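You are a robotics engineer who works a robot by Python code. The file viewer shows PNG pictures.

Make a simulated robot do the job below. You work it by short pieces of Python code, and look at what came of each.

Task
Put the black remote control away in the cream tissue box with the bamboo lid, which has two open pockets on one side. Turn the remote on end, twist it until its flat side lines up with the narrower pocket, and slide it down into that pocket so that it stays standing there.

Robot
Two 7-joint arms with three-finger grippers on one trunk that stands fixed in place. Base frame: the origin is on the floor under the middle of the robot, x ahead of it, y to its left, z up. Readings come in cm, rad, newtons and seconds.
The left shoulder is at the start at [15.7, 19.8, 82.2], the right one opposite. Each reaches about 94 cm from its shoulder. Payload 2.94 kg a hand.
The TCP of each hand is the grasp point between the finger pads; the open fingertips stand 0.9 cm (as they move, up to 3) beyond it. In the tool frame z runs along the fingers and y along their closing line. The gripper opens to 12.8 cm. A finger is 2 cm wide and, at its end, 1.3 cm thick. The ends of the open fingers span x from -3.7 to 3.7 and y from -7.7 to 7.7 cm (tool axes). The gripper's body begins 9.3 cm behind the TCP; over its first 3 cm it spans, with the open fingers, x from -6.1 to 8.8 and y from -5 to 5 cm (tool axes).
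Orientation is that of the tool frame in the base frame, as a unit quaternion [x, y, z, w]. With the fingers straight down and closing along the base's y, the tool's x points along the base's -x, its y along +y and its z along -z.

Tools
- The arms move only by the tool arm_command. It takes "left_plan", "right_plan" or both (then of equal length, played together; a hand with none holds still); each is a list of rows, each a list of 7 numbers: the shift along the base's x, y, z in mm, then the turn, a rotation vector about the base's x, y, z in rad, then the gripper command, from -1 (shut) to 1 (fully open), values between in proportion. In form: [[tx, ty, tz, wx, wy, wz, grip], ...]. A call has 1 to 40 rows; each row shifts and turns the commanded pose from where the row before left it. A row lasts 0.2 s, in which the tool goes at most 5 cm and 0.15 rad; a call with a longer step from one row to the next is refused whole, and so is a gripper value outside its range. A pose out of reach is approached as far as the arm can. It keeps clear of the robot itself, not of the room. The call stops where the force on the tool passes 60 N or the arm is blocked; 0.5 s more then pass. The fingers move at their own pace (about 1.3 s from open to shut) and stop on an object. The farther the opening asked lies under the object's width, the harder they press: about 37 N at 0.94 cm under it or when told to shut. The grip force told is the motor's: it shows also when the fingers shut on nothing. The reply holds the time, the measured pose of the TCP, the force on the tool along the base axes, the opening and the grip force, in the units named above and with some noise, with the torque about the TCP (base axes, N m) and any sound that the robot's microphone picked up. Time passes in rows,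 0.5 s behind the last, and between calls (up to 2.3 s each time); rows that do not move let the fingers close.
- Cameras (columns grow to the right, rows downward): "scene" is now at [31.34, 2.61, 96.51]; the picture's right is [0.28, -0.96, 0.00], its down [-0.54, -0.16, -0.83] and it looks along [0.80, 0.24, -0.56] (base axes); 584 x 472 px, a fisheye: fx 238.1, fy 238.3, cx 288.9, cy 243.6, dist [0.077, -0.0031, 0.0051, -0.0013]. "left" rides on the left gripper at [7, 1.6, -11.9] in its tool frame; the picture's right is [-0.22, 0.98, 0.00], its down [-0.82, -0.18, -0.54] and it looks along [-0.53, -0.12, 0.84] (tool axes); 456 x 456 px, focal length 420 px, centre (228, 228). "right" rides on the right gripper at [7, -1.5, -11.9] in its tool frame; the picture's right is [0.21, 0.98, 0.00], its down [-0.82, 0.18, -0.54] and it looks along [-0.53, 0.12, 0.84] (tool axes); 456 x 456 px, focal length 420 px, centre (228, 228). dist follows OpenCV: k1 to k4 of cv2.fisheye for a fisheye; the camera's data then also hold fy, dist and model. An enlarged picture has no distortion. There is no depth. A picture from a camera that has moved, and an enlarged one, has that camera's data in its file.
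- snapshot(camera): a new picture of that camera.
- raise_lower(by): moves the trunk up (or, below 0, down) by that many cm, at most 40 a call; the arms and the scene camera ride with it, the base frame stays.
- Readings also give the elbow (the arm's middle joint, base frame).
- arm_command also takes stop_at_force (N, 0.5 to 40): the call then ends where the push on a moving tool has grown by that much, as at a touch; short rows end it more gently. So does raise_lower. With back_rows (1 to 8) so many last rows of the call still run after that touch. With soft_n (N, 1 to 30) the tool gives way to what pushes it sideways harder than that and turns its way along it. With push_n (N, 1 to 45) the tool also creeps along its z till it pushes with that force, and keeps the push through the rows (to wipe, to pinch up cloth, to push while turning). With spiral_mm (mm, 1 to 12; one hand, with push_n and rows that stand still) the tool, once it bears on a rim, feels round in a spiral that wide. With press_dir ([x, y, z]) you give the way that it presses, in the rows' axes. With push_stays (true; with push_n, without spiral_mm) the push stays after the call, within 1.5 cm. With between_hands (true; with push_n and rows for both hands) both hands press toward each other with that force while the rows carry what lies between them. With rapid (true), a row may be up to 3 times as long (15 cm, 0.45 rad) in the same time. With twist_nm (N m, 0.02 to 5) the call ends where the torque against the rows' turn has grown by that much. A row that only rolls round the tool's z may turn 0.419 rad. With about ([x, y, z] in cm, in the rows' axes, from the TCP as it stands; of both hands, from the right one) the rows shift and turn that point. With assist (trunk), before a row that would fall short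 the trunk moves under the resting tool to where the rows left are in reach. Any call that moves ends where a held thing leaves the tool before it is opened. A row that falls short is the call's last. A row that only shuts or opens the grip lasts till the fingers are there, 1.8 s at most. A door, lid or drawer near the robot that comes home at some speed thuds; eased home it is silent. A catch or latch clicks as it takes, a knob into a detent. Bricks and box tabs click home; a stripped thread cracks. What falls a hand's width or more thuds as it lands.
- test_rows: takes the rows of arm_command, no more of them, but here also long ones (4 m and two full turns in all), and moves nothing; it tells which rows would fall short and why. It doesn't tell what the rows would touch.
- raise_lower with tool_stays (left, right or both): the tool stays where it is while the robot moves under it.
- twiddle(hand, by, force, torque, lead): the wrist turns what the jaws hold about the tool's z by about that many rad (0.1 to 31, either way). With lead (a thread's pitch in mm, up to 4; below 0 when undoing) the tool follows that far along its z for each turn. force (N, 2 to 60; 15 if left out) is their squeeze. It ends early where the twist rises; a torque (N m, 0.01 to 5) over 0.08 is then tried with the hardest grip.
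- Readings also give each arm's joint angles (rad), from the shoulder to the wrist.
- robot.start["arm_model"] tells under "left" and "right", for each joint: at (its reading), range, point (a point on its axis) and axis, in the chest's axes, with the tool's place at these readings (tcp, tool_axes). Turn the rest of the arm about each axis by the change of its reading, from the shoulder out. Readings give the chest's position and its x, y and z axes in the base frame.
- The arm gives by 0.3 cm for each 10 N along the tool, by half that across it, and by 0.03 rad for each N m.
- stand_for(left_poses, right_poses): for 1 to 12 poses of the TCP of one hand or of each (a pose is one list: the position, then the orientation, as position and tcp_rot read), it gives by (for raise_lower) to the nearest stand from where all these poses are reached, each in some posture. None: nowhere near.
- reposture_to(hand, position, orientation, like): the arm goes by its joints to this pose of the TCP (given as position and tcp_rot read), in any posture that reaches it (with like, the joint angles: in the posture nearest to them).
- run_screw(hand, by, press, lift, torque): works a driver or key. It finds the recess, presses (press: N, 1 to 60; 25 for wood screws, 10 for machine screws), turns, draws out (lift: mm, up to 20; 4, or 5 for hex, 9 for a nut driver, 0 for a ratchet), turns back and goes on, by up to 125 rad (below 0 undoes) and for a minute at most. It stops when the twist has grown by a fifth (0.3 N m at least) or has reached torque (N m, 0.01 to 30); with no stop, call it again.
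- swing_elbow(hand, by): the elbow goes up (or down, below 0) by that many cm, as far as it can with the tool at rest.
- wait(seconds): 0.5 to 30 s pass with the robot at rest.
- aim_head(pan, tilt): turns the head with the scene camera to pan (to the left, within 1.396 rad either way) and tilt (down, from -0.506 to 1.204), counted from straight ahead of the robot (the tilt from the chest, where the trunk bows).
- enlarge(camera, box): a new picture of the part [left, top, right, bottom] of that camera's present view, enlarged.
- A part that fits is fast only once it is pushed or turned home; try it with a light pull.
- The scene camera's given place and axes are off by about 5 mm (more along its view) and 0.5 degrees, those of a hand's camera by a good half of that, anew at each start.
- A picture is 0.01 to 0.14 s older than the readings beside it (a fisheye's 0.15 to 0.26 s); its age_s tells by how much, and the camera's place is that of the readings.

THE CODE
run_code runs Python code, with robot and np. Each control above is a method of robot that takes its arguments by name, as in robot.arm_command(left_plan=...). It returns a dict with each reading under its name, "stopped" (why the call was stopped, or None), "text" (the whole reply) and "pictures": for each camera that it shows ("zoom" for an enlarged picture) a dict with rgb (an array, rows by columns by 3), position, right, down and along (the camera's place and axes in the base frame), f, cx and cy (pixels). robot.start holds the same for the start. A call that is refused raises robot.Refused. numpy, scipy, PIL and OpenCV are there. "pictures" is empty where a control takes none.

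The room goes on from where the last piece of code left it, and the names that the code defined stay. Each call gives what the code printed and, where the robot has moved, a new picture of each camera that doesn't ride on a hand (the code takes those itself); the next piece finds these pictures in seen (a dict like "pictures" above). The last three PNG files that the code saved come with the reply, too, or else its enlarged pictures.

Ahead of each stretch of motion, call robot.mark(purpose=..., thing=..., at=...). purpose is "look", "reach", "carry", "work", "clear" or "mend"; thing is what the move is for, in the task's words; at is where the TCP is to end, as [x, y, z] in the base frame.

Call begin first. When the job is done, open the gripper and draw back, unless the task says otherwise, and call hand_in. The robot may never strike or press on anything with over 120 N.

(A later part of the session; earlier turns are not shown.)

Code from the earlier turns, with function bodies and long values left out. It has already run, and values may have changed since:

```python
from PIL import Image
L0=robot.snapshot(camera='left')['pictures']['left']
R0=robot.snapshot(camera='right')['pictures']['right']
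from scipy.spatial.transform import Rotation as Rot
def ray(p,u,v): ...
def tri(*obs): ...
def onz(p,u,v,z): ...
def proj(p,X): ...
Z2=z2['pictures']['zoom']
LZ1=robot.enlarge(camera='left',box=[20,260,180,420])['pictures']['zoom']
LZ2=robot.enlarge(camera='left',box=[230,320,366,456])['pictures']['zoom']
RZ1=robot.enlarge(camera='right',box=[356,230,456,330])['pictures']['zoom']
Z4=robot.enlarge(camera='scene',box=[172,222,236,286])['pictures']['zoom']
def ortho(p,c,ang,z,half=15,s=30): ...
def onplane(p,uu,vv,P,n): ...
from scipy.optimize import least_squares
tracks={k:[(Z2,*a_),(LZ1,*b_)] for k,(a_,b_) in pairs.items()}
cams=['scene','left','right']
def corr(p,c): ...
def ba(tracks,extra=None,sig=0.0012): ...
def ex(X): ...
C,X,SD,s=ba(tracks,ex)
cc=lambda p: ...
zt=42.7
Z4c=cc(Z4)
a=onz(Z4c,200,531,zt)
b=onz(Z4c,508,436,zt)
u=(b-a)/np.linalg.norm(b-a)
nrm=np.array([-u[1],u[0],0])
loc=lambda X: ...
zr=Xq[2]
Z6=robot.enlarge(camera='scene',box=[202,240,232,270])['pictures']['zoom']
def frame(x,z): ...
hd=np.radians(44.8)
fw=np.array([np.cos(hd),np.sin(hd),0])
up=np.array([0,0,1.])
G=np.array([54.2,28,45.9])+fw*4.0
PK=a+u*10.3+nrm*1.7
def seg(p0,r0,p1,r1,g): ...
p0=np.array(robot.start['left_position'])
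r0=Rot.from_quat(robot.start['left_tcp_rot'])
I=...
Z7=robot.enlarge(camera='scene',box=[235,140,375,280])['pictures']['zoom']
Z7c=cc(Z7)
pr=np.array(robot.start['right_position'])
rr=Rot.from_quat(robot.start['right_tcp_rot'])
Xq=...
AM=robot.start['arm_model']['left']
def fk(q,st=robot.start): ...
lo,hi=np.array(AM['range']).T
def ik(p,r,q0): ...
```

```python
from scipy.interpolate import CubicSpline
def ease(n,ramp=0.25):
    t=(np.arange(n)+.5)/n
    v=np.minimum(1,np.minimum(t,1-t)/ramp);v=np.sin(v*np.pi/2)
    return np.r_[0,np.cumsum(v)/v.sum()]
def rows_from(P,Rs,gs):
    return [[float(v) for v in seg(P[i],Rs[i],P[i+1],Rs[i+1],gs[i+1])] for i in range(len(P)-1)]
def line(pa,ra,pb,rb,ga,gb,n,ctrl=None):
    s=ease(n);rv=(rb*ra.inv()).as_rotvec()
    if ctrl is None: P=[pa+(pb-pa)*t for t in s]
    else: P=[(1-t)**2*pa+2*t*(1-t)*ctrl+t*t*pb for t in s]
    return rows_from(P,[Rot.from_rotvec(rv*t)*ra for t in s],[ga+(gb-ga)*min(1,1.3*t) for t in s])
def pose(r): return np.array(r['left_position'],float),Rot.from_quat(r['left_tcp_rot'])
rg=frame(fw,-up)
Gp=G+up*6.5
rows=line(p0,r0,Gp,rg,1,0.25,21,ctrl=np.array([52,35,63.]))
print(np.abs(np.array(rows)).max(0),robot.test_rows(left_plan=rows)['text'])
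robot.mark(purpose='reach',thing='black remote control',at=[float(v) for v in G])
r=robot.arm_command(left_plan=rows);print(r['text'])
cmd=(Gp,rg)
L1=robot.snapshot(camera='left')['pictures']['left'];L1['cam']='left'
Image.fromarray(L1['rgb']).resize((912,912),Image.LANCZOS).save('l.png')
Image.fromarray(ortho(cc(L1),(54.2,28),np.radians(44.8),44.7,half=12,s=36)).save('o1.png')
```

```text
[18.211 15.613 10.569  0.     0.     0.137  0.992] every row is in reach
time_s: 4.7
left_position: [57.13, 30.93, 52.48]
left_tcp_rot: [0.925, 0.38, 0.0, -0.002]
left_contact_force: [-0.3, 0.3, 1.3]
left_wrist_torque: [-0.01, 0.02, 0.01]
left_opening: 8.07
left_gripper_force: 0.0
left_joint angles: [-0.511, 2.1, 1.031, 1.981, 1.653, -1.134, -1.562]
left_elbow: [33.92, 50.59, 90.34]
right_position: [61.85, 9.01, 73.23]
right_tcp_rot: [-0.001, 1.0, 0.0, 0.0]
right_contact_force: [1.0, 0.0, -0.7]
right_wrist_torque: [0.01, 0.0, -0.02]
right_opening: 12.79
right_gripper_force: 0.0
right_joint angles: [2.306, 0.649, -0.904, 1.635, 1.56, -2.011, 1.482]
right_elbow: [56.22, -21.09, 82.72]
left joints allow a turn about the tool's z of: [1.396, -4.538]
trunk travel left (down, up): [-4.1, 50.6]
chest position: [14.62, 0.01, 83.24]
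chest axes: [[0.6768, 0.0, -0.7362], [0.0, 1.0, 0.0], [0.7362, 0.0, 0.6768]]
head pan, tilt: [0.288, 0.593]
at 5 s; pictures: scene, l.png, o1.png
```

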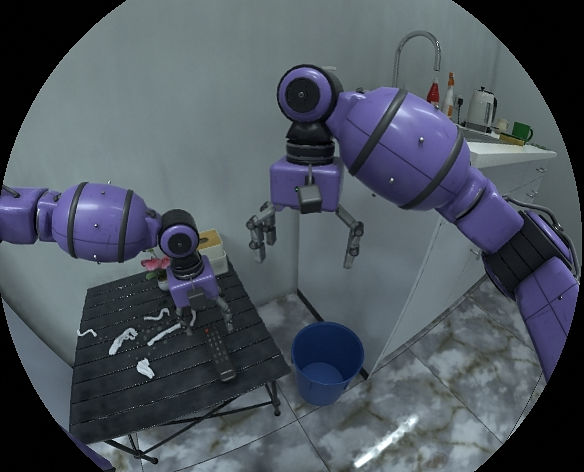

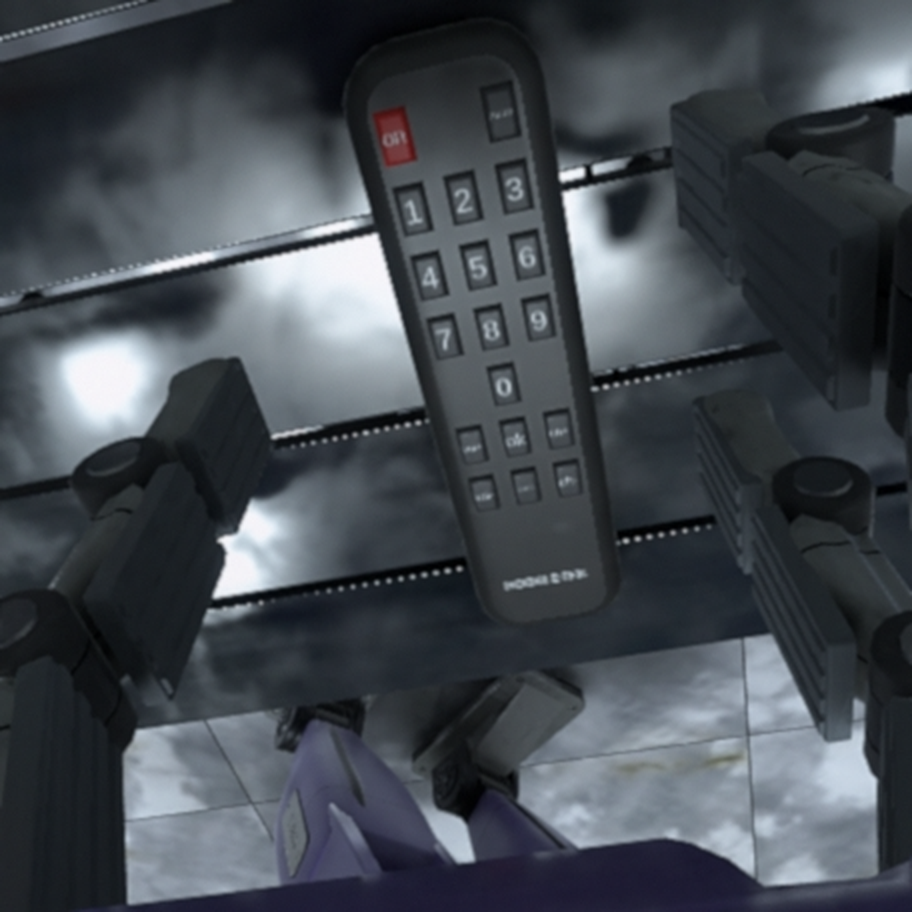

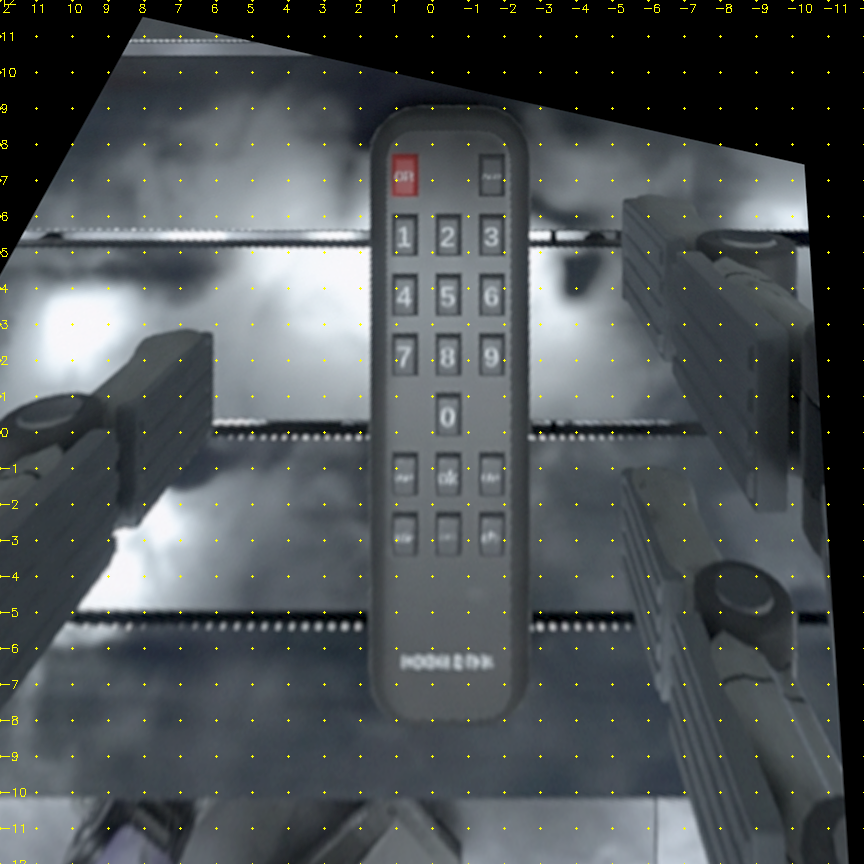

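```python
obs={'on':(395,139),'1':(413,212),'2':(463,200),'3':(514,189),'4':(430,279),'5':(478,268),'6':(527,257),'7':(445,339),'8':(491,330),'9':(539,320),'0':(504,387),'ok':(515,439),'ch+':(559,431)}
for k,(x_,y_) in obs.items(): tracks[k].append((L1,x_/2,y_/2))
tracks['logo']=[(Z2,378,385),(L1,545/2,579/2)]
C,X,SD,s=ba(tracks,ex)
print(C,s.cost)
for k in X: print(k,X[k],SD[k])
lf=np.cross(up,fw)
for k in ('2','5','8','0','ok','logo'): print(k,(X[k][:2]-[54.2,28])@fw[:2],(X[k][:2]-[54.2,28])@lf[:2])
# table height from slat gap seen from both sides
for z_ in (42.2,42.4,42.6,42.8):
    f_=lambda p,x,y:(onz(cc(p),x,y,z_)[:2]-[54.2,28])@fw[:2]
    print(z_,'L1',np.round([f_(L1,150,114.5),f_(L1,150,124),f_(L1,175,210),f_(L1,175,218),f_(L1,175,287),f_(L1,175,294)],2),'S',np.round([f_(Z2,100,287),f_(Z2,100,295),f_(Z2,100,405),f_(Z2,100,413)],2))
pt,rt=pose(r)
for nm,q,x in [('thumb tip',(238,358),1.0),('f1 tip',(671,103),3.7),('f2 tip',(694,399),-1.7)]:
    Xq=onplane(cc(L1),q[0]/2,q[1]/2,pt+rt.apply([0,0,2.55]),rt.apply([0,0,1]));print(nm,rt.inv().apply(Xq-pt))
Z8=robot.enlarge(camera='scene',box=[170,285,250,365])['pictures']['zoom'];Z8['cam']='scene'
LZ3=robot.enlarge(camera='left',box=[150,0,400,250])['pictures']['zoom'];LZ3['cam']='left'
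```

```text
[[-0.239  0.289 -0.756 -0.003 -0.003  0.   ]
 [-0.19   0.13   0.33   0.    -0.002  0.   ]
 [-0.12   0.011 -0.189 -0.001  0.    -0.003]] 14.076789351834787
on [58.481 33.69  44.854] [0.09  0.058 0.273]
1 [57.294 32.522 44.86 ] [0.084 0.058 0.272]
2 [58.157 31.686 44.878] [0.089 0.061 0.272]
3 [58.997 30.841 44.89 ] [0.094 0.066 0.273]
4 [56.128 31.344 44.884] [0.078 0.059 0.271]
5 [56.989 30.524 44.897] [0.083 0.063 0.271]
6 [57.841 29.68  44.891] [0.088 0.068 0.272]
7 [54.974 30.198 44.889] [0.073 0.061 0.269]
8 [55.808 29.361 44.898] [0.078 0.066 0.27 ]
9 [56.676 28.51  44.904] [0.083 0.071 0.271]
0 [54.649 28.196 44.902] [0.073 0.069 0.269]
ok [53.473 27.029 44.888] [0.07  0.074 0.268]
ch+ [54.326 26.187 44.883] [0.076 0.078 0.269]
s-7 [59.639 13.337 42.772] [0.112 0.135 0.302]
s-1 [63.718 17.396 42.796] [0.124 0.119 0.3  ]
s4 [67.733 21.372 42.793] [0.143 0.11  0.3  ]
s10 [71.846 25.393 42.774] [0.165 0.105 0.301]
s15 [75.903 29.466 42.791] [0.186 0.105 0.301]
e1 [59.252 39.62  43.353] [0.127 0.073 0.293]
e2 [70.838 44.996 43.368] [0.199 0.106 0.311]
bFL [74.601 50.206 43.033] [0.235 0.131 0.324]
logo [49.751 23.368 44.73 ] [0.071 0.088 0.269]
2 5.405679971616181 -0.17275104640651226
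5 3.756864391224924 -0.17423743404957034
8 2.0997068672171397 -0.16757813041218306
0 0.4565284457625493 -0.17738829248299198
ok -1.2001368803276509 -0.17635960623328917
logo -6.420232904106902 -0.15164809265546528
42.2 L1 [ 4.87  4.37 -1.09 -1.64 -6.98 -7.6 ] S [ 5.66  5.24 -0.09 -0.45]
42.4 L1 [ 4.92  4.43 -0.99 -1.53 -6.82 -7.43] S [ 5.51  5.09 -0.22 -0.57]
42.6 L1 [ 4.97  4.48 -0.88 -1.42 -6.66 -7.27] S [ 5.37  4.95 -0.34 -0.7 ]
42.8 L1 [ 5.03  4.54 -0.77 -1.31 -6.5  -7.1 ] S [ 5.22  4.8  -0.47 -0.82]
thumb tip [ 0.659 -4.316  2.55 ]
f1 tip [3.448 4.077 2.55 ]
f2 tip [-2.094  4.075  2.55 ]
at 5 s; pictures: 025_zoom.png, 026_zoom.png
```

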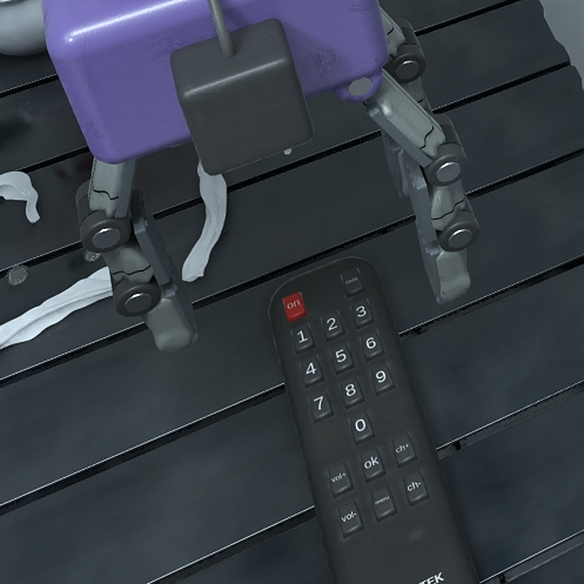

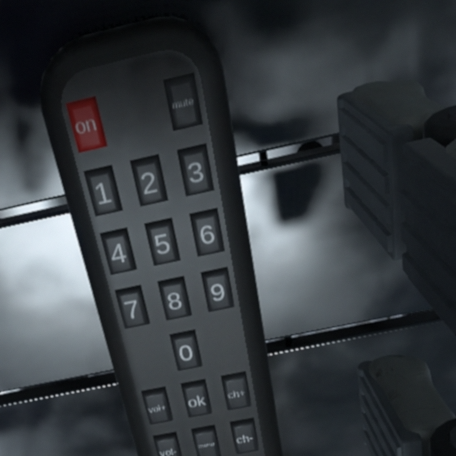

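```python
pl0=pose(robot.start);pl1=pose(r);pr0=(pr,rr)
# geometry g: hx, yk, yd, zk, zd, ext, ytip, ztip, fx
g0=np.array([1.1,1.38,1.3,-6.1,-2.47,1.7,0.05,0.85,2.7]);gs=np.array([.15,.15,.15,.3,.3,.08,.07,.07,.04])
def gp(kind,fing,side,op,g):
    x0={'t':0,'+':g[8],'-':-g[8]}[fing];sy=-1 if fing=='t' else 1
    e=0 if op>12 else (g[5] if op>7 else g[5]+0.39)
    if kind=='k': return [x0+side*g[0],sy*(op/2+g[1]),g[3]+e]
    if kind=='d': return [x0+side*g[0],sy*(op/2+g[2]),g[4]+e]
    if kind=='c': return [x0+side*0.95,sy*(op/2+g[6]),g[7]+e]
hand=[(Z7,pr0,'k','+',1,12.79,73,366,1),(Z7,pr0,'d','+',1,12.79,85,445,1),(Z7,pr0,'k','t',1,12.79,497,393,1),(Z7,pr0,'d','t',1,12.79,480,472,1),(Z7,pr0,'d','-',1,12.79,134,380,1),(Z7,pr0,'k','-',1,12.79,123,304,1),
(Z8,pl1,'k','t',-1,8.07,106,236,1),(Z8,pl1,'d','t',-1,8.07,137,303,1),(Z8,pl1,'k','-',-1,8.07,449,171,1),(Z8,pl1,'d','-',-1,8.07,460,238,1),(Z8,pl1,'k','+',-1,8.07,406,68,1),
(L1,pl1,'d','t',1,8.07,56,231.5,3),(L1,pl1,'d','+',1,8.07,417.5,61,3),(L1,pl1,'d','-',1,8.07,411,240.5,3),
(L1,pl1,'c','t',1,8.07,119,179,4),(L1,pl1,'c','+',1,8.07,335.5,51.5,4),(L1,pl1,'c','-',1,8.07,347,199.5,4),
(L0,pl0,'c','t',1,12.77,43.5,214,4),(L0,pl0,'c','+',1,12.77,434.5,45,4),(L0,pl0,'c','-',1,12.77,426.5,212,4),
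(R0,pr0,'c','t',1,12.79,35.5,131.5,4),(R0,pr0,'c','-',1,12.79,386,269.5,4)]
def ba2(tracks,extra=None,sig=0.0012):
    ks=list(tracks);X0=np.array([tri(*tracks[k])[0] for k in ks]);ng=len(g0)
    pri=np.array([[.35,.35,.6,.006,.006,.006],[.2,.2,.3,.0035,.0035,.0035],[.2,.2,.3,.0035,.0035,.0035]])
    def f(x):
        C=x[:18].reshape(3,6);g=x[18:18+ng];X=x[18+ng:].reshape(-1,3);r=list((C/pri).ravel())+list((g-g0)/gs);cache={}
        def cp(p):
            if id(p) not in cache: cache[id(p)]=corr(p,C[cams.index(p['cam'])])
            return cache[id(p)]
        for p,ps,kind,fing,side,op,u_,v_,w in hand:
            r+=list((proj(cp(p),ps[0]+ps[1].apply(gp(kind,fing,side,op,g)))[0]-[u_,v_])/p['f']/sig/max(w,2))
        for k,Xi in zip(ks,X):
            for p,u_,v_ in tracks[k]:
                r+=list((proj(cp(p),Xi)[0]-[u_,v_])/p['f']/sig/(2.5 if k in obs else 1))
        if extra: r+=list(extra(dict(zip(ks,X))))
        return np.array(r)
    s=least_squares(f,np.r_[np.zeros(18),g0,X0.ravel()],loss='soft_l1',f_scale=2)
    cov=np.linalg.inv(s.jac.T@s.jac);sd=np.sqrt(np.diag(cov))
    return s.x[:18].reshape(3,6),s.x[18:18+ng],dict(zip(ks,s.x[18+ng:].reshape(-1,3))),dict(zip(ks,sd[18+ng:].reshape(-1,3))),s
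C,g,X,SD,s=ba2(tracks,ex)
print(C,g,s.cost)
print(s.fun[27:27+2*len(hand)].round(1))
for k in ('on','2','0','logo','s-1','s15','bFL'): print(k,X[k],SD[k])
for k in ('2','5','8','0','ok','logo'): print(k,(X[k][:2]-[54.2,28])@fw[:2],(X[k][:2]-[54.2,28])@lf[:2])
for z_ in (42.4,42.6,42.8,43):
    f_=lambda p,x,y:(onz(cc(p),x,y,z_)[:2]-[54.2,28])@fw[:2]
    print(z_,'L1',np.round([f_(L1,150,114.5),f_(L1,150,124),f_(L1,175,210),f_(L1,175,218),f_(L1,175,287),f_(L1,175,294)],2),'S',np.round([f_(Z2,100,287),f_(Z2,100,295),f_(Z2,100,405),f_(Z2,100,413)],2))
print(pl1[1].inv().apply(L1['position']-pl1[0]),pl0[1].inv().apply(L0['position']-pl0[0]))
```

```text
[[-0.21   0.04  -0.605 -0.005 -0.004  0.001]
 [-0.16  -0.089  0.386 -0.004 -0.002 -0.001]
 [-0.089  0.105  0.108 -0.     0.001 -0.002]] [ 1.037  1.363  1.273 -6.188 -2.606  1.628  0.12   0.845  2.707] 29.14825313933305
[-0.1  0.7 -0.8  0.3  0.7 -0.5  0.2 -0.4 -0.8 -0.3  1.1  1.  -0.5 -0.5
 -0.2 -1.2 -0.4 -0.5 -0.2 -0.6  0.3 -0.4  0.6 -0.9 -0.8 -0.4  0.9  0.1
 -0.3 -1.6  1.1 -1.4  0.7 -1.5 -0.2  1.8 -1.   3.4 -0.4  1.4  0.5  0.7
 -0.6 -0.5]
on [58.58  33.713 44.845] [0.058 0.057 0.133]
2 [58.259 31.718 44.852] [0.059 0.057 0.133]
0 [54.76  28.229 44.857] [0.065 0.064 0.131]
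logo [49.904 23.426 44.742] [0.046 0.045 0.125]
s-1 [63.845 17.451 42.81 ] [0.073 0.059 0.159]
s15 [76.007 29.503 42.8  ] [0.11  0.072 0.164]
bFL [74.749 50.292 42.977] [0.183 0.094 0.21 ]
2 5.499903163439487 -0.22213210451618237
5 3.853942993636918 -0.22559659946114977
8 2.2001982025399203 -0.2205961827737379
0 0.5587039954260568 -0.23207742068573736
ok -1.0930603171864777 -0.23179274016986273
logo -6.271795684372783 -0.21825571304330904
42.4 L1 [ 5.    4.51 -0.89 -1.43 -6.72 -7.33] S [ 5.67  5.25 -0.06 -0.41]
42.6 L1 [ 5.05  4.57 -0.78 -1.32 -6.56 -7.16] S [ 5.52  5.11 -0.18 -0.54]
42.8 L1 [ 5.11  4.62 -0.67 -1.2  -6.4  -6.99] S [ 5.38  4.96 -0.31 -0.66]
43 L1 [ 5.16  4.68 -0.56 -1.09 -6.24 -6.83] S [ 5.23  4.81 -0.44 -0.79]
[  6.887   1.528 -12.095] [  7.126   1.626 -12.028]
at 5 s; pictures: none, as the robot has not moved
```

```python
G=np.array([54.2,28,46.15])+fw*4.15+lf*(-0.22)
rows=line(cmd[0],cmd[1],G,rg,0.25,0.0,7)+[[0,0,0,0,0,0,-1]]
robot.mark(purpose='reach',thing='black remote control',at=[float(v) for v in G])
r=robot.arm_command(left_plan=rows)
def show(r): print(r['stopped'],'\n'.join(l for l in r['text'].split('\n') if not l.startswith(('right','head','chest axes'))))
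show(r);cmd=(G,rg);r2=r
L2=robot.snapshot(camera='left')['pictures']['left'];L2['cam']='left'
Image.fromarray(L2['rgb']).resize((912,912),Image.LANCZOS).save('l.png')
Z9=robot.enlarge(camera='scene',box=[170,305,260,395])['pictures']['zoom'];Z9['cam']='scene'
Image.fromarray(Z9['rgb']).save('z.png')
```

```text
None time_s: 11.5
left_position: [57.29, 30.85, 46.75]
left_tcp_rot: [0.924, 0.381, 0.002, 0.003]
left_contact_force: [-0.3, -0.6, 9.5]
left_wrist_torque: [-0.07, 0.01, 0.01]
left_opening: 0.02
left_gripper_force: 0.1
left_joint angles: [-0.6, 2.18, 0.953, 1.93, 1.604, -0.96, -1.538]
left_elbow: [35.86, 49.1, 89.47]
left joints allow a turn about the tool's z of: [1.396, -4.538]
trunk travel left (down, up): [-4.1, 50.6]
chest position: [14.55, -0.02, 83.28]
at 12 s; pictures: scene, l.png, z.png
```

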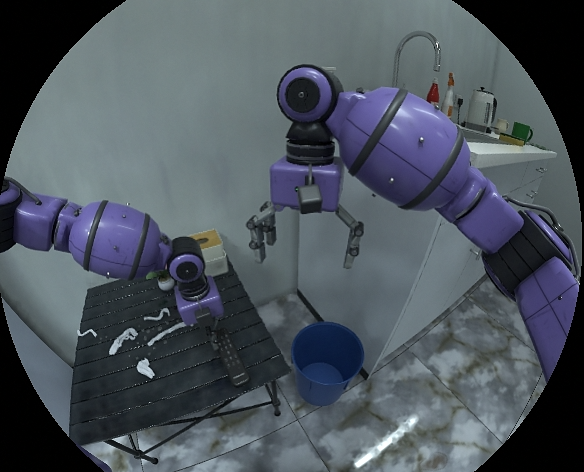

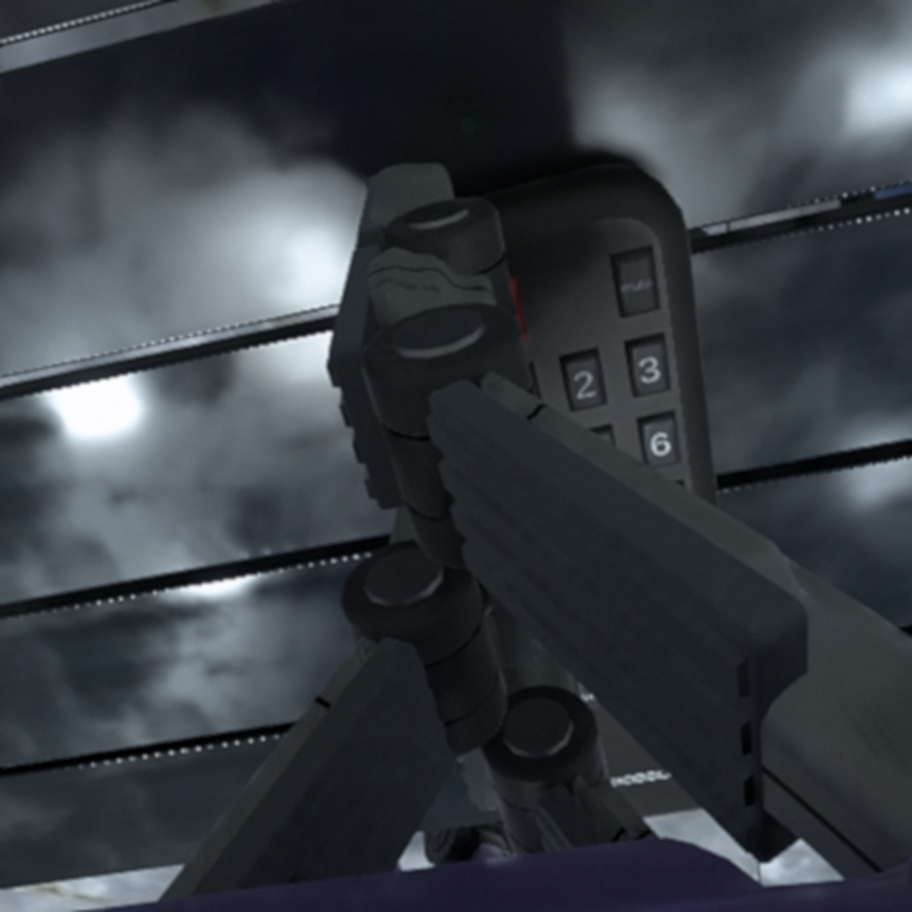

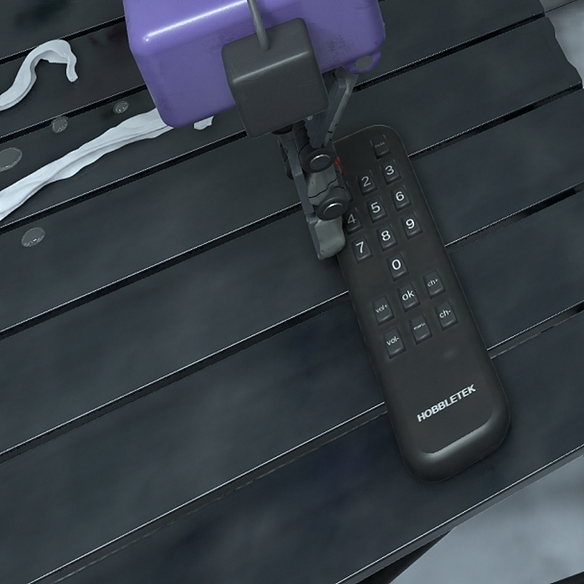

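```python
print(r2['text'])
pl2=pose(r2)
print('2',tri((cc(Z9),366,181),(cc(L2),585/2,385/2)),'3',tri((cc(Z9),390,170),(cc(L2),650/2,370/2)),'6',tri((cc(Z9),400,196),(cc(L2),660/2,444/2)))
for k,q in {'2':(366,181),'3':(390,170),'4':(351,219),'5':(376,208),'6':(400,196),'7':(361,247),'8':(386,236),'9':(410,224),'0':(397,265),'ok':(408,296),'logo':(446,404)}.items():
    Xq=onz(cc(Z9),*q,44.85);print(k,(Xq[:2]-[54.2,28])@fw[:2],(Xq[:2]-[54.2,28])@lf[:2])
pt,rt=pl2
for nm,q,x in [('kn',(320,162),-3.75),('dist',(333,209),-3.75),('tipL',(320,259),-3.7),('tipR',(343,251),-3.7),('base',(363,63),-4.1)]:
    Xq=onplane(cc(Z9),*q,pt+rt.apply([x,0,0]),rt.apply([1,0,0]));print(nm,rt.inv().apply(Xq-pt),Xq)
Z10=robot.enlarge(camera='scene',box=[204,318,240,354])['pictures']['zoom'];Z10['cam']='scene'
RZ3=robot.enlarge(camera='right',box=[336,0,456,120])['pictures']['zoom'];RZ3['cam']='right'
LZ4=robot.enlarge(camera='left',box=[150,60,370,280])['pictures']['zoom'];LZ4['cam']='left'
def sv(p,n,sc=1.5,gam=0.6):
    im=(255*(p['rgb']/255.)**gam).astype(np.uint8);h,w=im.shape[:2]
    Image.fromarray(im).resize((int(w*sc),int(h*sc)),Image.LANCZOS).save(n)
sv(Z10,'a.png',1.5);sv(RZ3,'b.png',2);sv(LZ4,'c.png',2)
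```

```text
time_s: 11.5
left_position: [57.29, 30.85, 46.75]
left_tcp_rot: [0.924, 0.381, 0.002, 0.003]
left_contact_force: [-0.3, -0.6, 9.5]
left_wrist_torque: [-0.07, 0.01, 0.01]
left_opening: 0.02
left_gripper_force: 0.1
left_joint angles: [-0.6, 2.18, 0.953, 1.93, 1.604, -0.96, -1.538]
left_elbow: [35.86, 49.1, 89.47]
right_position: [61.79, 8.83, 73.43]
right_tcp_rot: [-0.001, 1.0, 0.001, 0.0]
right_contact_force: [-0.2, 0.1, 0.3]
right_wrist_torque: [0.02, -0.03, -0.01]
right_opening: 12.79
right_gripper_force: 0.1
right_joint angles: [2.306, 0.649, -0.904, 1.635, 1.56, -2.011, 1.482]
right_elbow: [56.22, -21.09, 82.72]
left joints allow a turn about the tool's z of: [1.396, -4.538]
trunk travel left (down, up): [-4.1, 50.6]
chest position: [14.55, -0.02, 83.28]
chest axes: [[0.6774, 0.0003, -0.7356], [0.0, 1.0, 0.0005], [0.7356, -0.0003, 0.6774]]
head pan, tilt: [0.288, 0.593]
2 (array([58.26, 28.92, 44.74]), [0.01, 0.01]) 3 (array([59.14, 28.1 , 44.72]), [0.0, 0.0]) 6 (array([58.02, 26.92, 44.72]), [0.0, 0.0])
2 3.445080997085112 -2.1932277731312437
3 3.480696129259572 -3.3997858425145537
4 1.7836541514297901 -1.050624283871195
5 1.7813784180841636 -2.2550195473345283
6 1.8545152223650982 -3.451404863169166
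7 0.15147947178654203 -1.1214190650528975
8 0.1358459263920167 -2.300992505006051
9 0.19253485570499237 -3.472331148595595
0 -1.5109436888477685 -2.37285401748288
ok -3.1789094303354406 -2.416067674488264
logo -8.443376236330476 -2.5406791835327467
kn [-3.75   0.435 -4.76 ] [54.908 27.918 51.508]
dist [-3.75   0.326 -1.262] [54.852 27.981 48.009]
tipL [-3.7   -0.879  1.937] [54.058 28.858 44.802]
tipR [-3.7    0.154  2.118] [54.786 28.125 44.628]
base [ -4.1     3.201 -10.17 ] [56.577 25.73  56.936]
at 12 s; pictures: a.png, b.png, c.png
```

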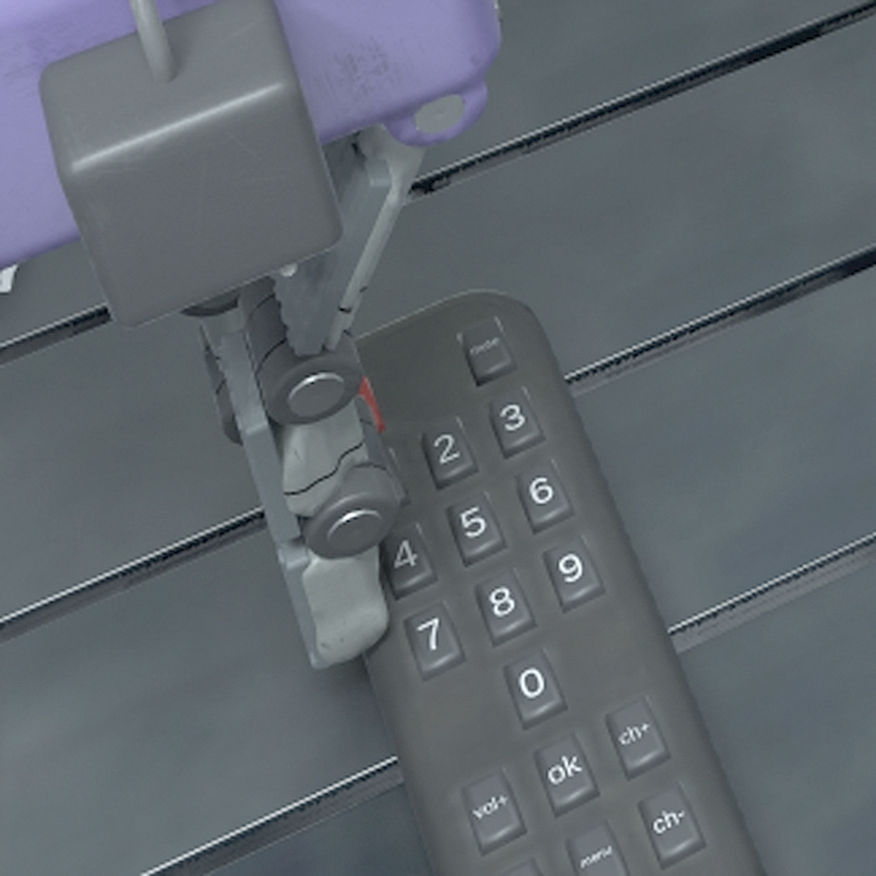

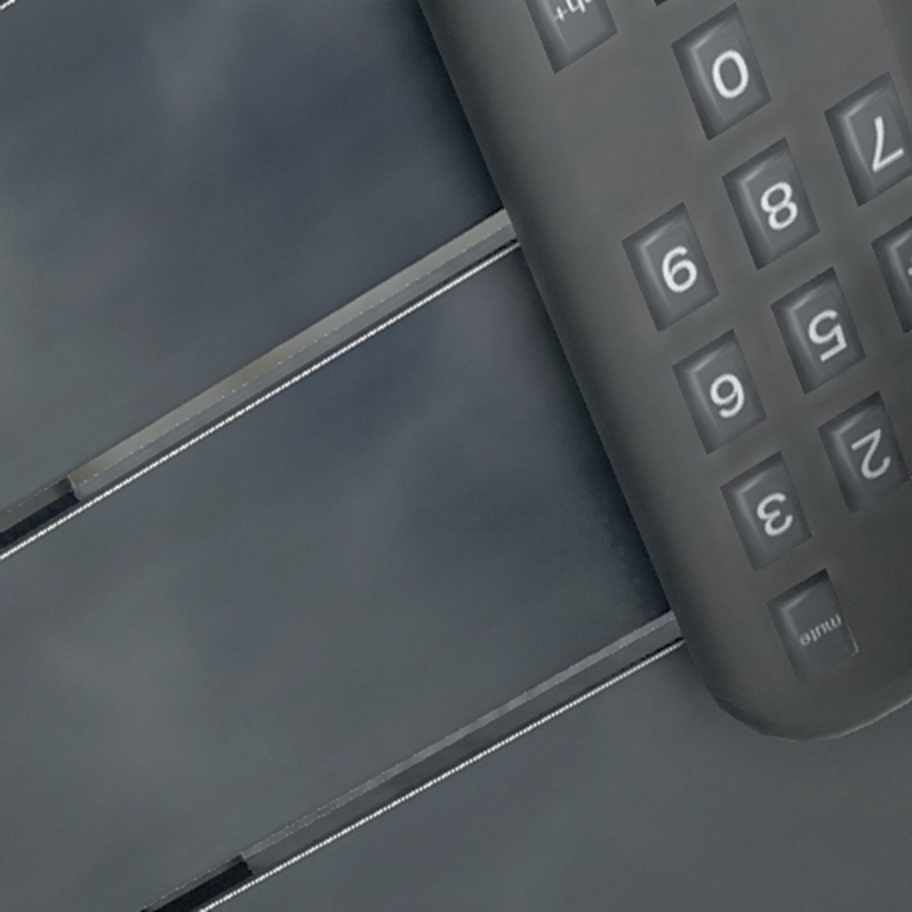

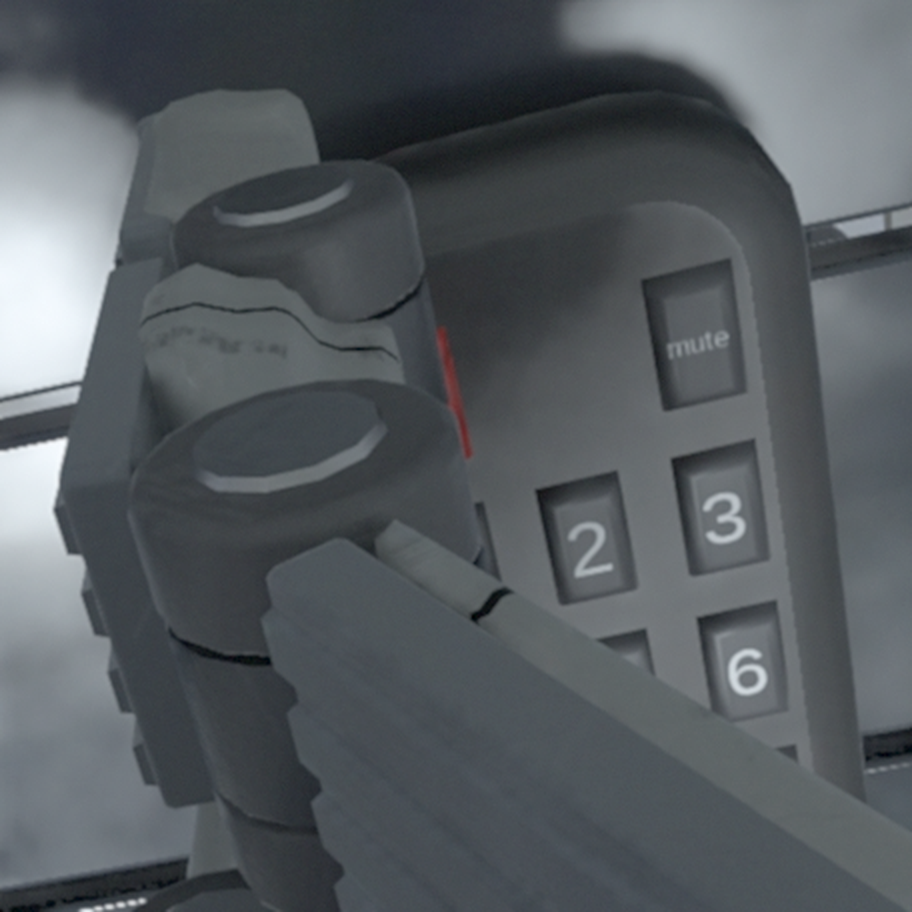

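```python
hd2=np.radians(46.5);fw2=np.array([np.cos(hd2),np.sin(hd2),0]);lf2=np.cross(up,fw2)
rg2=frame(fw2,-up)
G2=np.array([58.26,28.92,46.05])-1.35*fw2
H=G2+up*4.0
rows=line(cmd[0],cmd[1],H,rg2,-1,-1,9,ctrl=cmd[0]+up*4.5)
for i in range(3,9): rows[i][6]=0.35
print(np.array(rows))
robot.mark(purpose='mend',thing='black remote control',at=[float(v) for v in H])
r=robot.arm_command(left_plan=rows);show(r);cmd=(H,rg2);r3=r
def snap(c):
    p=robot.snapshot(camera=c)['pictures'][c];p['cam']=c;return p
def zoom(c,box):
    p=robot.enlarge(camera=c,box=box)['pictures']['zoom'];p['cam']=c;return p
L3=snap('left');Z11=zoom('scene',[170,305,260,395])
sv(L3,'l.png',2,0.8);sv(Z11,'z.png',1,0.8)
Image.fromarray(ortho(cc(L3),G2,hd2,44.8,half=12,s=36)).save('o1.png')
```

```text
[[ 0.001 -0.06   4.042  0.     0.     0.001 -1.   ]
 [ 0.008 -0.69   9.265  0.     0.     0.003 -1.   ]
 [ 0.019 -1.756  8.968  0.     0.     0.004 -1.   ]
 [ 0.031 -2.784  7.113  0.     0.     0.004  0.35 ]
 [ 0.042 -3.812  5.259  0.     0.     0.004  0.35 ]
 [ 0.053 -4.841  3.404  0.     0.     0.004  0.35 ]
 [ 0.064 -5.869  1.55   0.     0.     0.004  0.35 ]
 [ 0.065 -5.913 -0.157  0.     0.     0.003  0.35 ]
 [ 0.028 -2.548 -0.445  0.     0.     0.001  0.35 ]]
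None time_s: 13.7
left_position: [57.42, 28.08, 50.11]
left_tcp_rot: [0.92, 0.393, 0.002, 0.002]
left_contact_force: [0.2, 0.4, 0.2]
left_wrist_torque: [0.0, 0.01, -0.02]
left_opening: 8.66
left_gripper_force: 0.1
left_joint angles: [-0.52, 2.185, 0.977, 1.988, 1.628, -1.044, -1.449]
left_elbow: [36.17, 48.66, 90.89]
left joints allow a turn about the tool's z of: [1.571, -4.363]
trunk travel left (down, up): [-4.1, 50.6]
chest position: [14.71, 0.1, 83.2]
at 14 s; pictures: scene, l.png, z.png, o1.png
```

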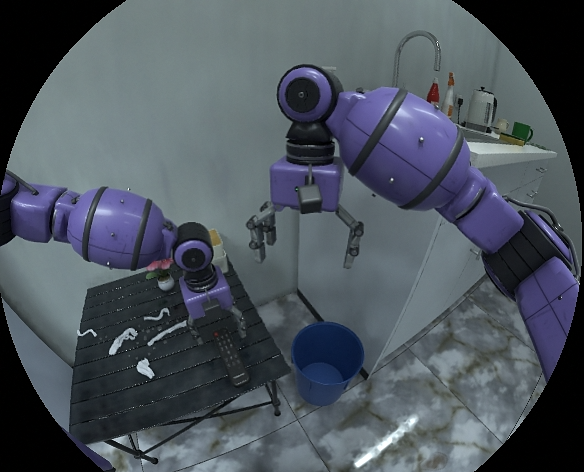

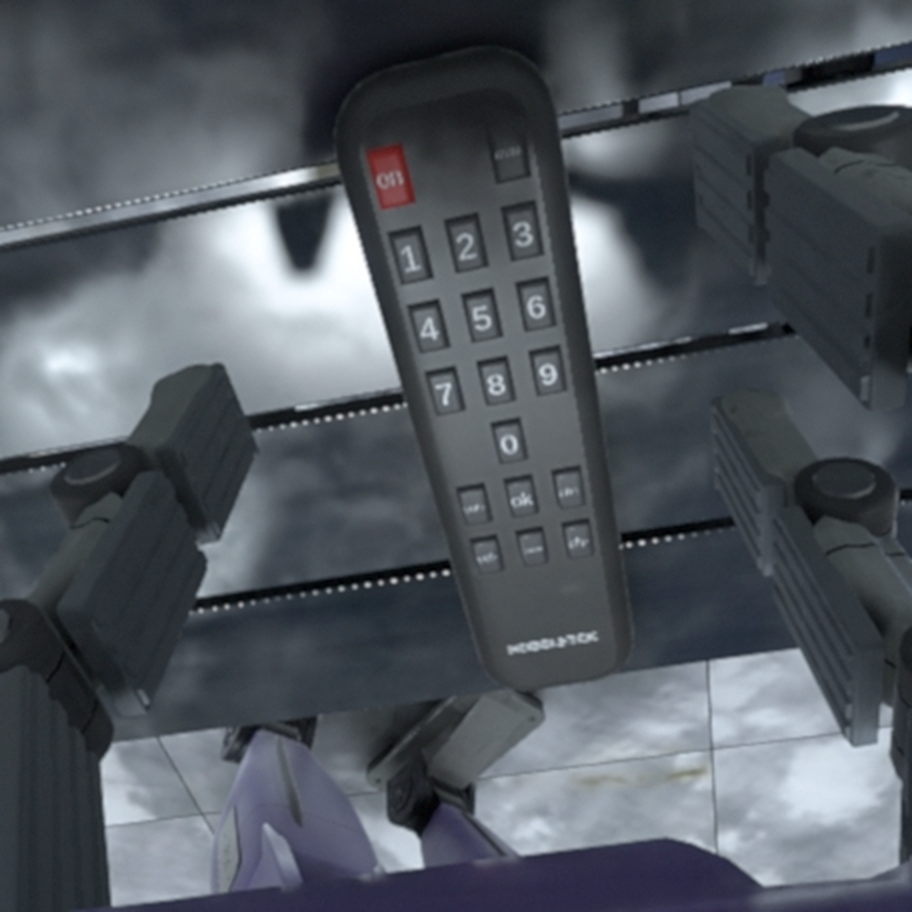

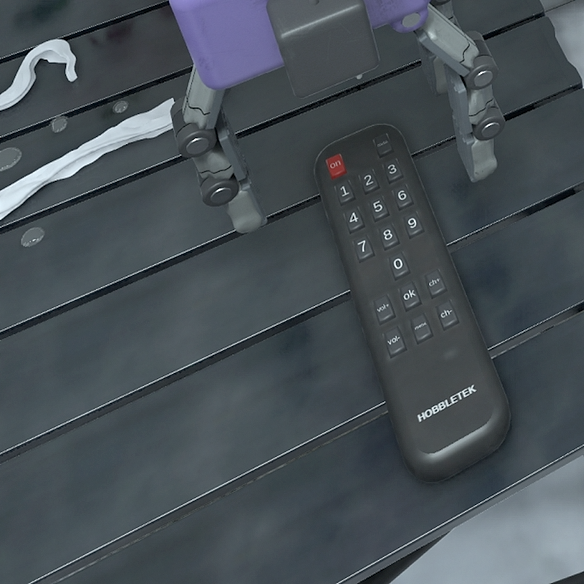

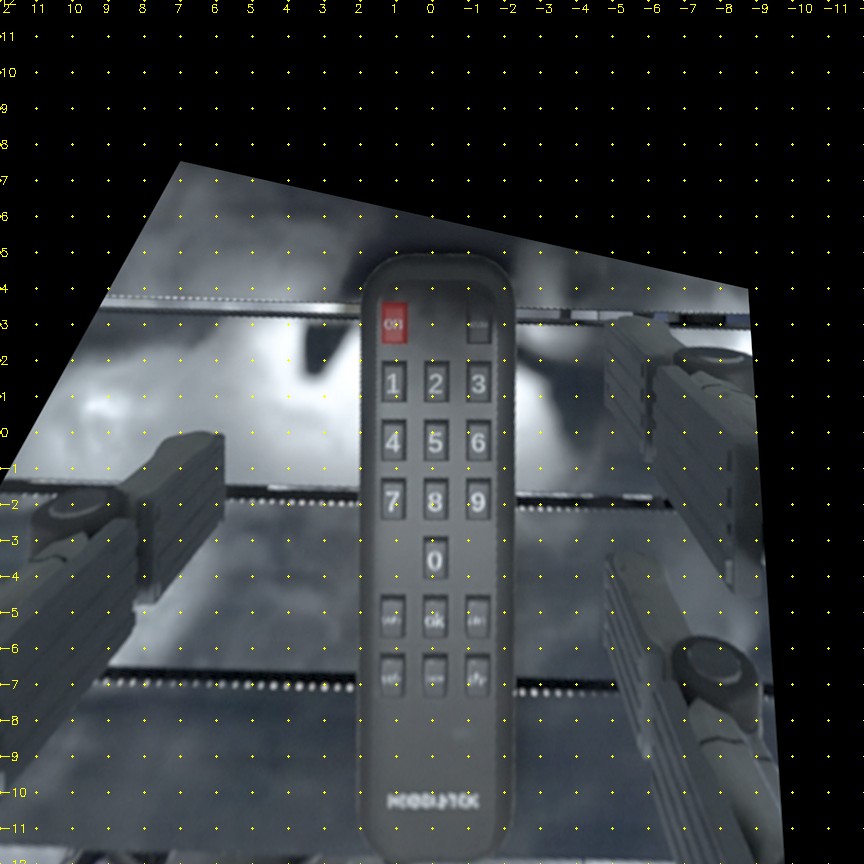

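```python
G2=G2-0.06*lf2
rows=line(cmd[0],cmd[1],G2,rg2,0.35,0.15,7)
robot.mark(purpose='reach',thing='black remote control',at=[float(v) for v in G2])
r=robot.arm_command(left_plan=rows,stop_at_force=6);show(r);cmd=(G2,rg2);r4=r
L4=snap('left');Z12=zoom('scene',[190,310,260,380])
sv(L4,'l.png',2,0.8);sv(Z12,'z.png',1.5,0.7)
Image.fromarray(ortho(cc(L4),G2,hd2,44.8,half=12,s=36)).save('o1.png')
```

```text
None time_s: 15.9
left_position: [57.31, 27.99, 46.15]
left_tcp_rot: [0.919, 0.395, 0.002, 0.0]
left_contact_force: [-0.9, 0.2, 0.0]
left_wrist_torque: [-0.01, -0.01, -0.01]
left_opening: 7.34
left_gripper_force: 0.0
left_joint angles: [-0.623, 2.246, 0.972, 1.946, 1.58, -0.949, -1.415]
left_elbow: [37.73, 47.51, 89.33]
left joints allow a turn about the tool's z of: [1.571, -4.363]
trunk travel left (down, up): [-4.1, 50.6]
chest position: [14.7, 0.1, 83.24]
at 16 s; pictures: scene, l.png, z.png, o1.png
```

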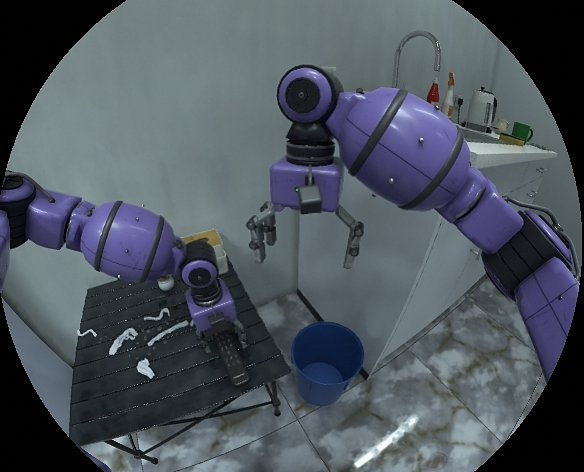

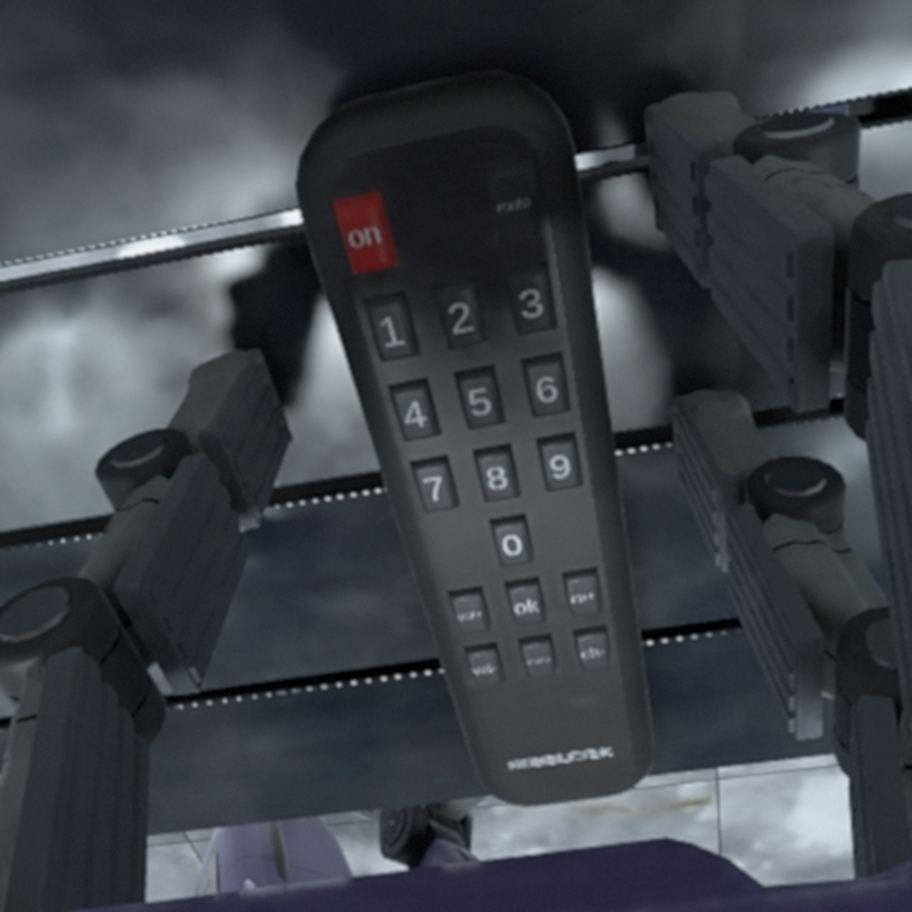

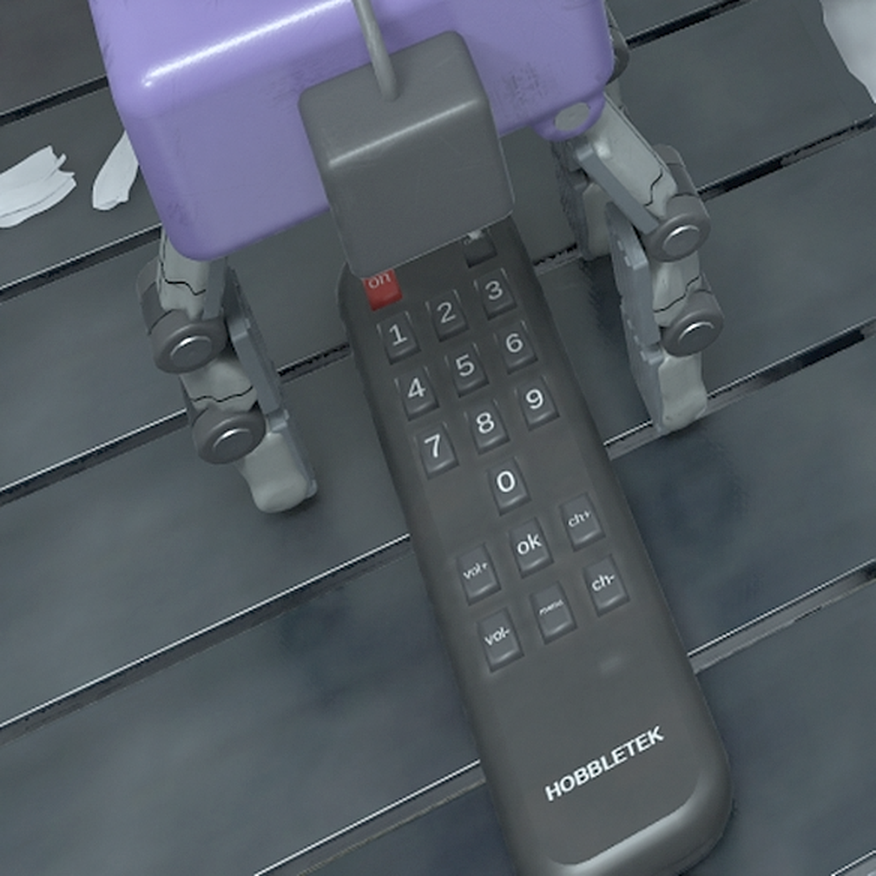

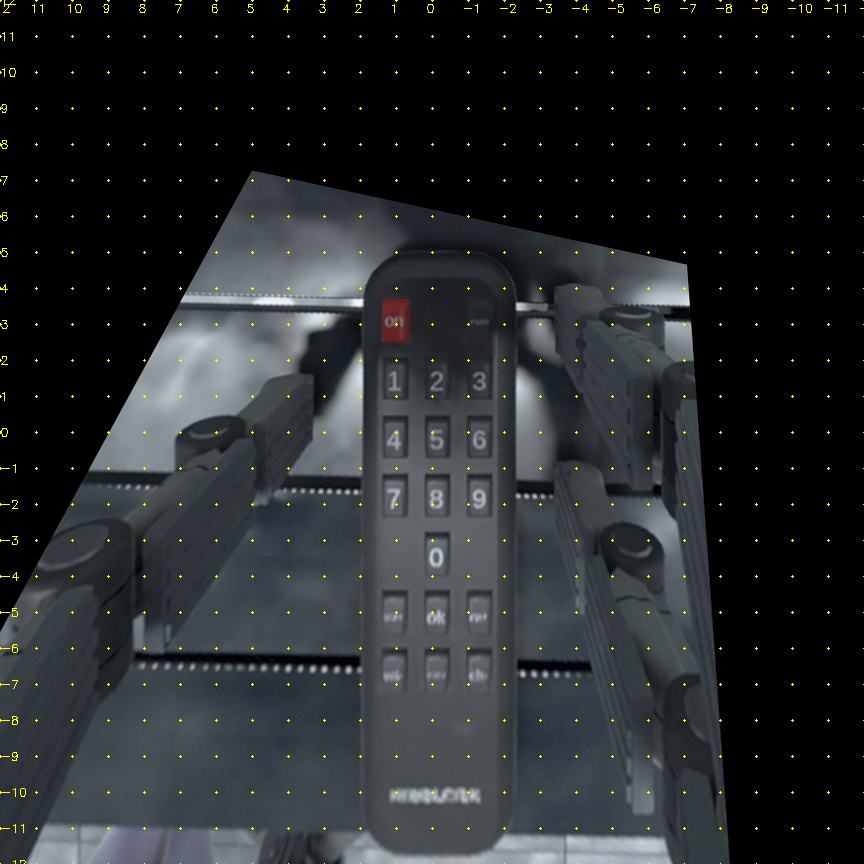

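```python
GR=-0.46
r=robot.arm_command(left_plan=[[0,0,0,0,0,0,GR],[0,0,0,0,0,0,GR]]);show(r);r5=r
L5=snap('left');Z13=zoom('scene',[190,310,260,380])
sv(L5,'l.png',2,0.8);sv(Z13,'z.png',1.5,0.7)
Image.fromarray(ortho(cc(L5),G2,hd2,44.8,half=12,s=36)).save('o1.png')
```

```text
None time_s: 16.8
left_position: [57.32, 27.99, 46.16]
left_tcp_rot: [0.919, 0.395, 0.002, 0.001]
left_contact_force: [0.3, 0.2, 0.0]
left_mean force: [0.0, 0.08, 0.06]
left_wrist_torque: [-0.01, -0.04, 0.01]
left_opening: 4.58
left_gripper_force: 37.1
left_joint angles: [-0.623, 2.244, 0.972, 1.946, 1.58, -0.949, -1.415]
left_elbow: [37.73, 47.51, 89.33]
left joints allow a turn about the tool's z of: [1.571, -4.363]
trunk travel left (down, up): [-4.1, 50.6]
chest position: [14.7, 0.1, 83.24]
at 17 s; pictures: scene, l.png, z.png, o1.png
```

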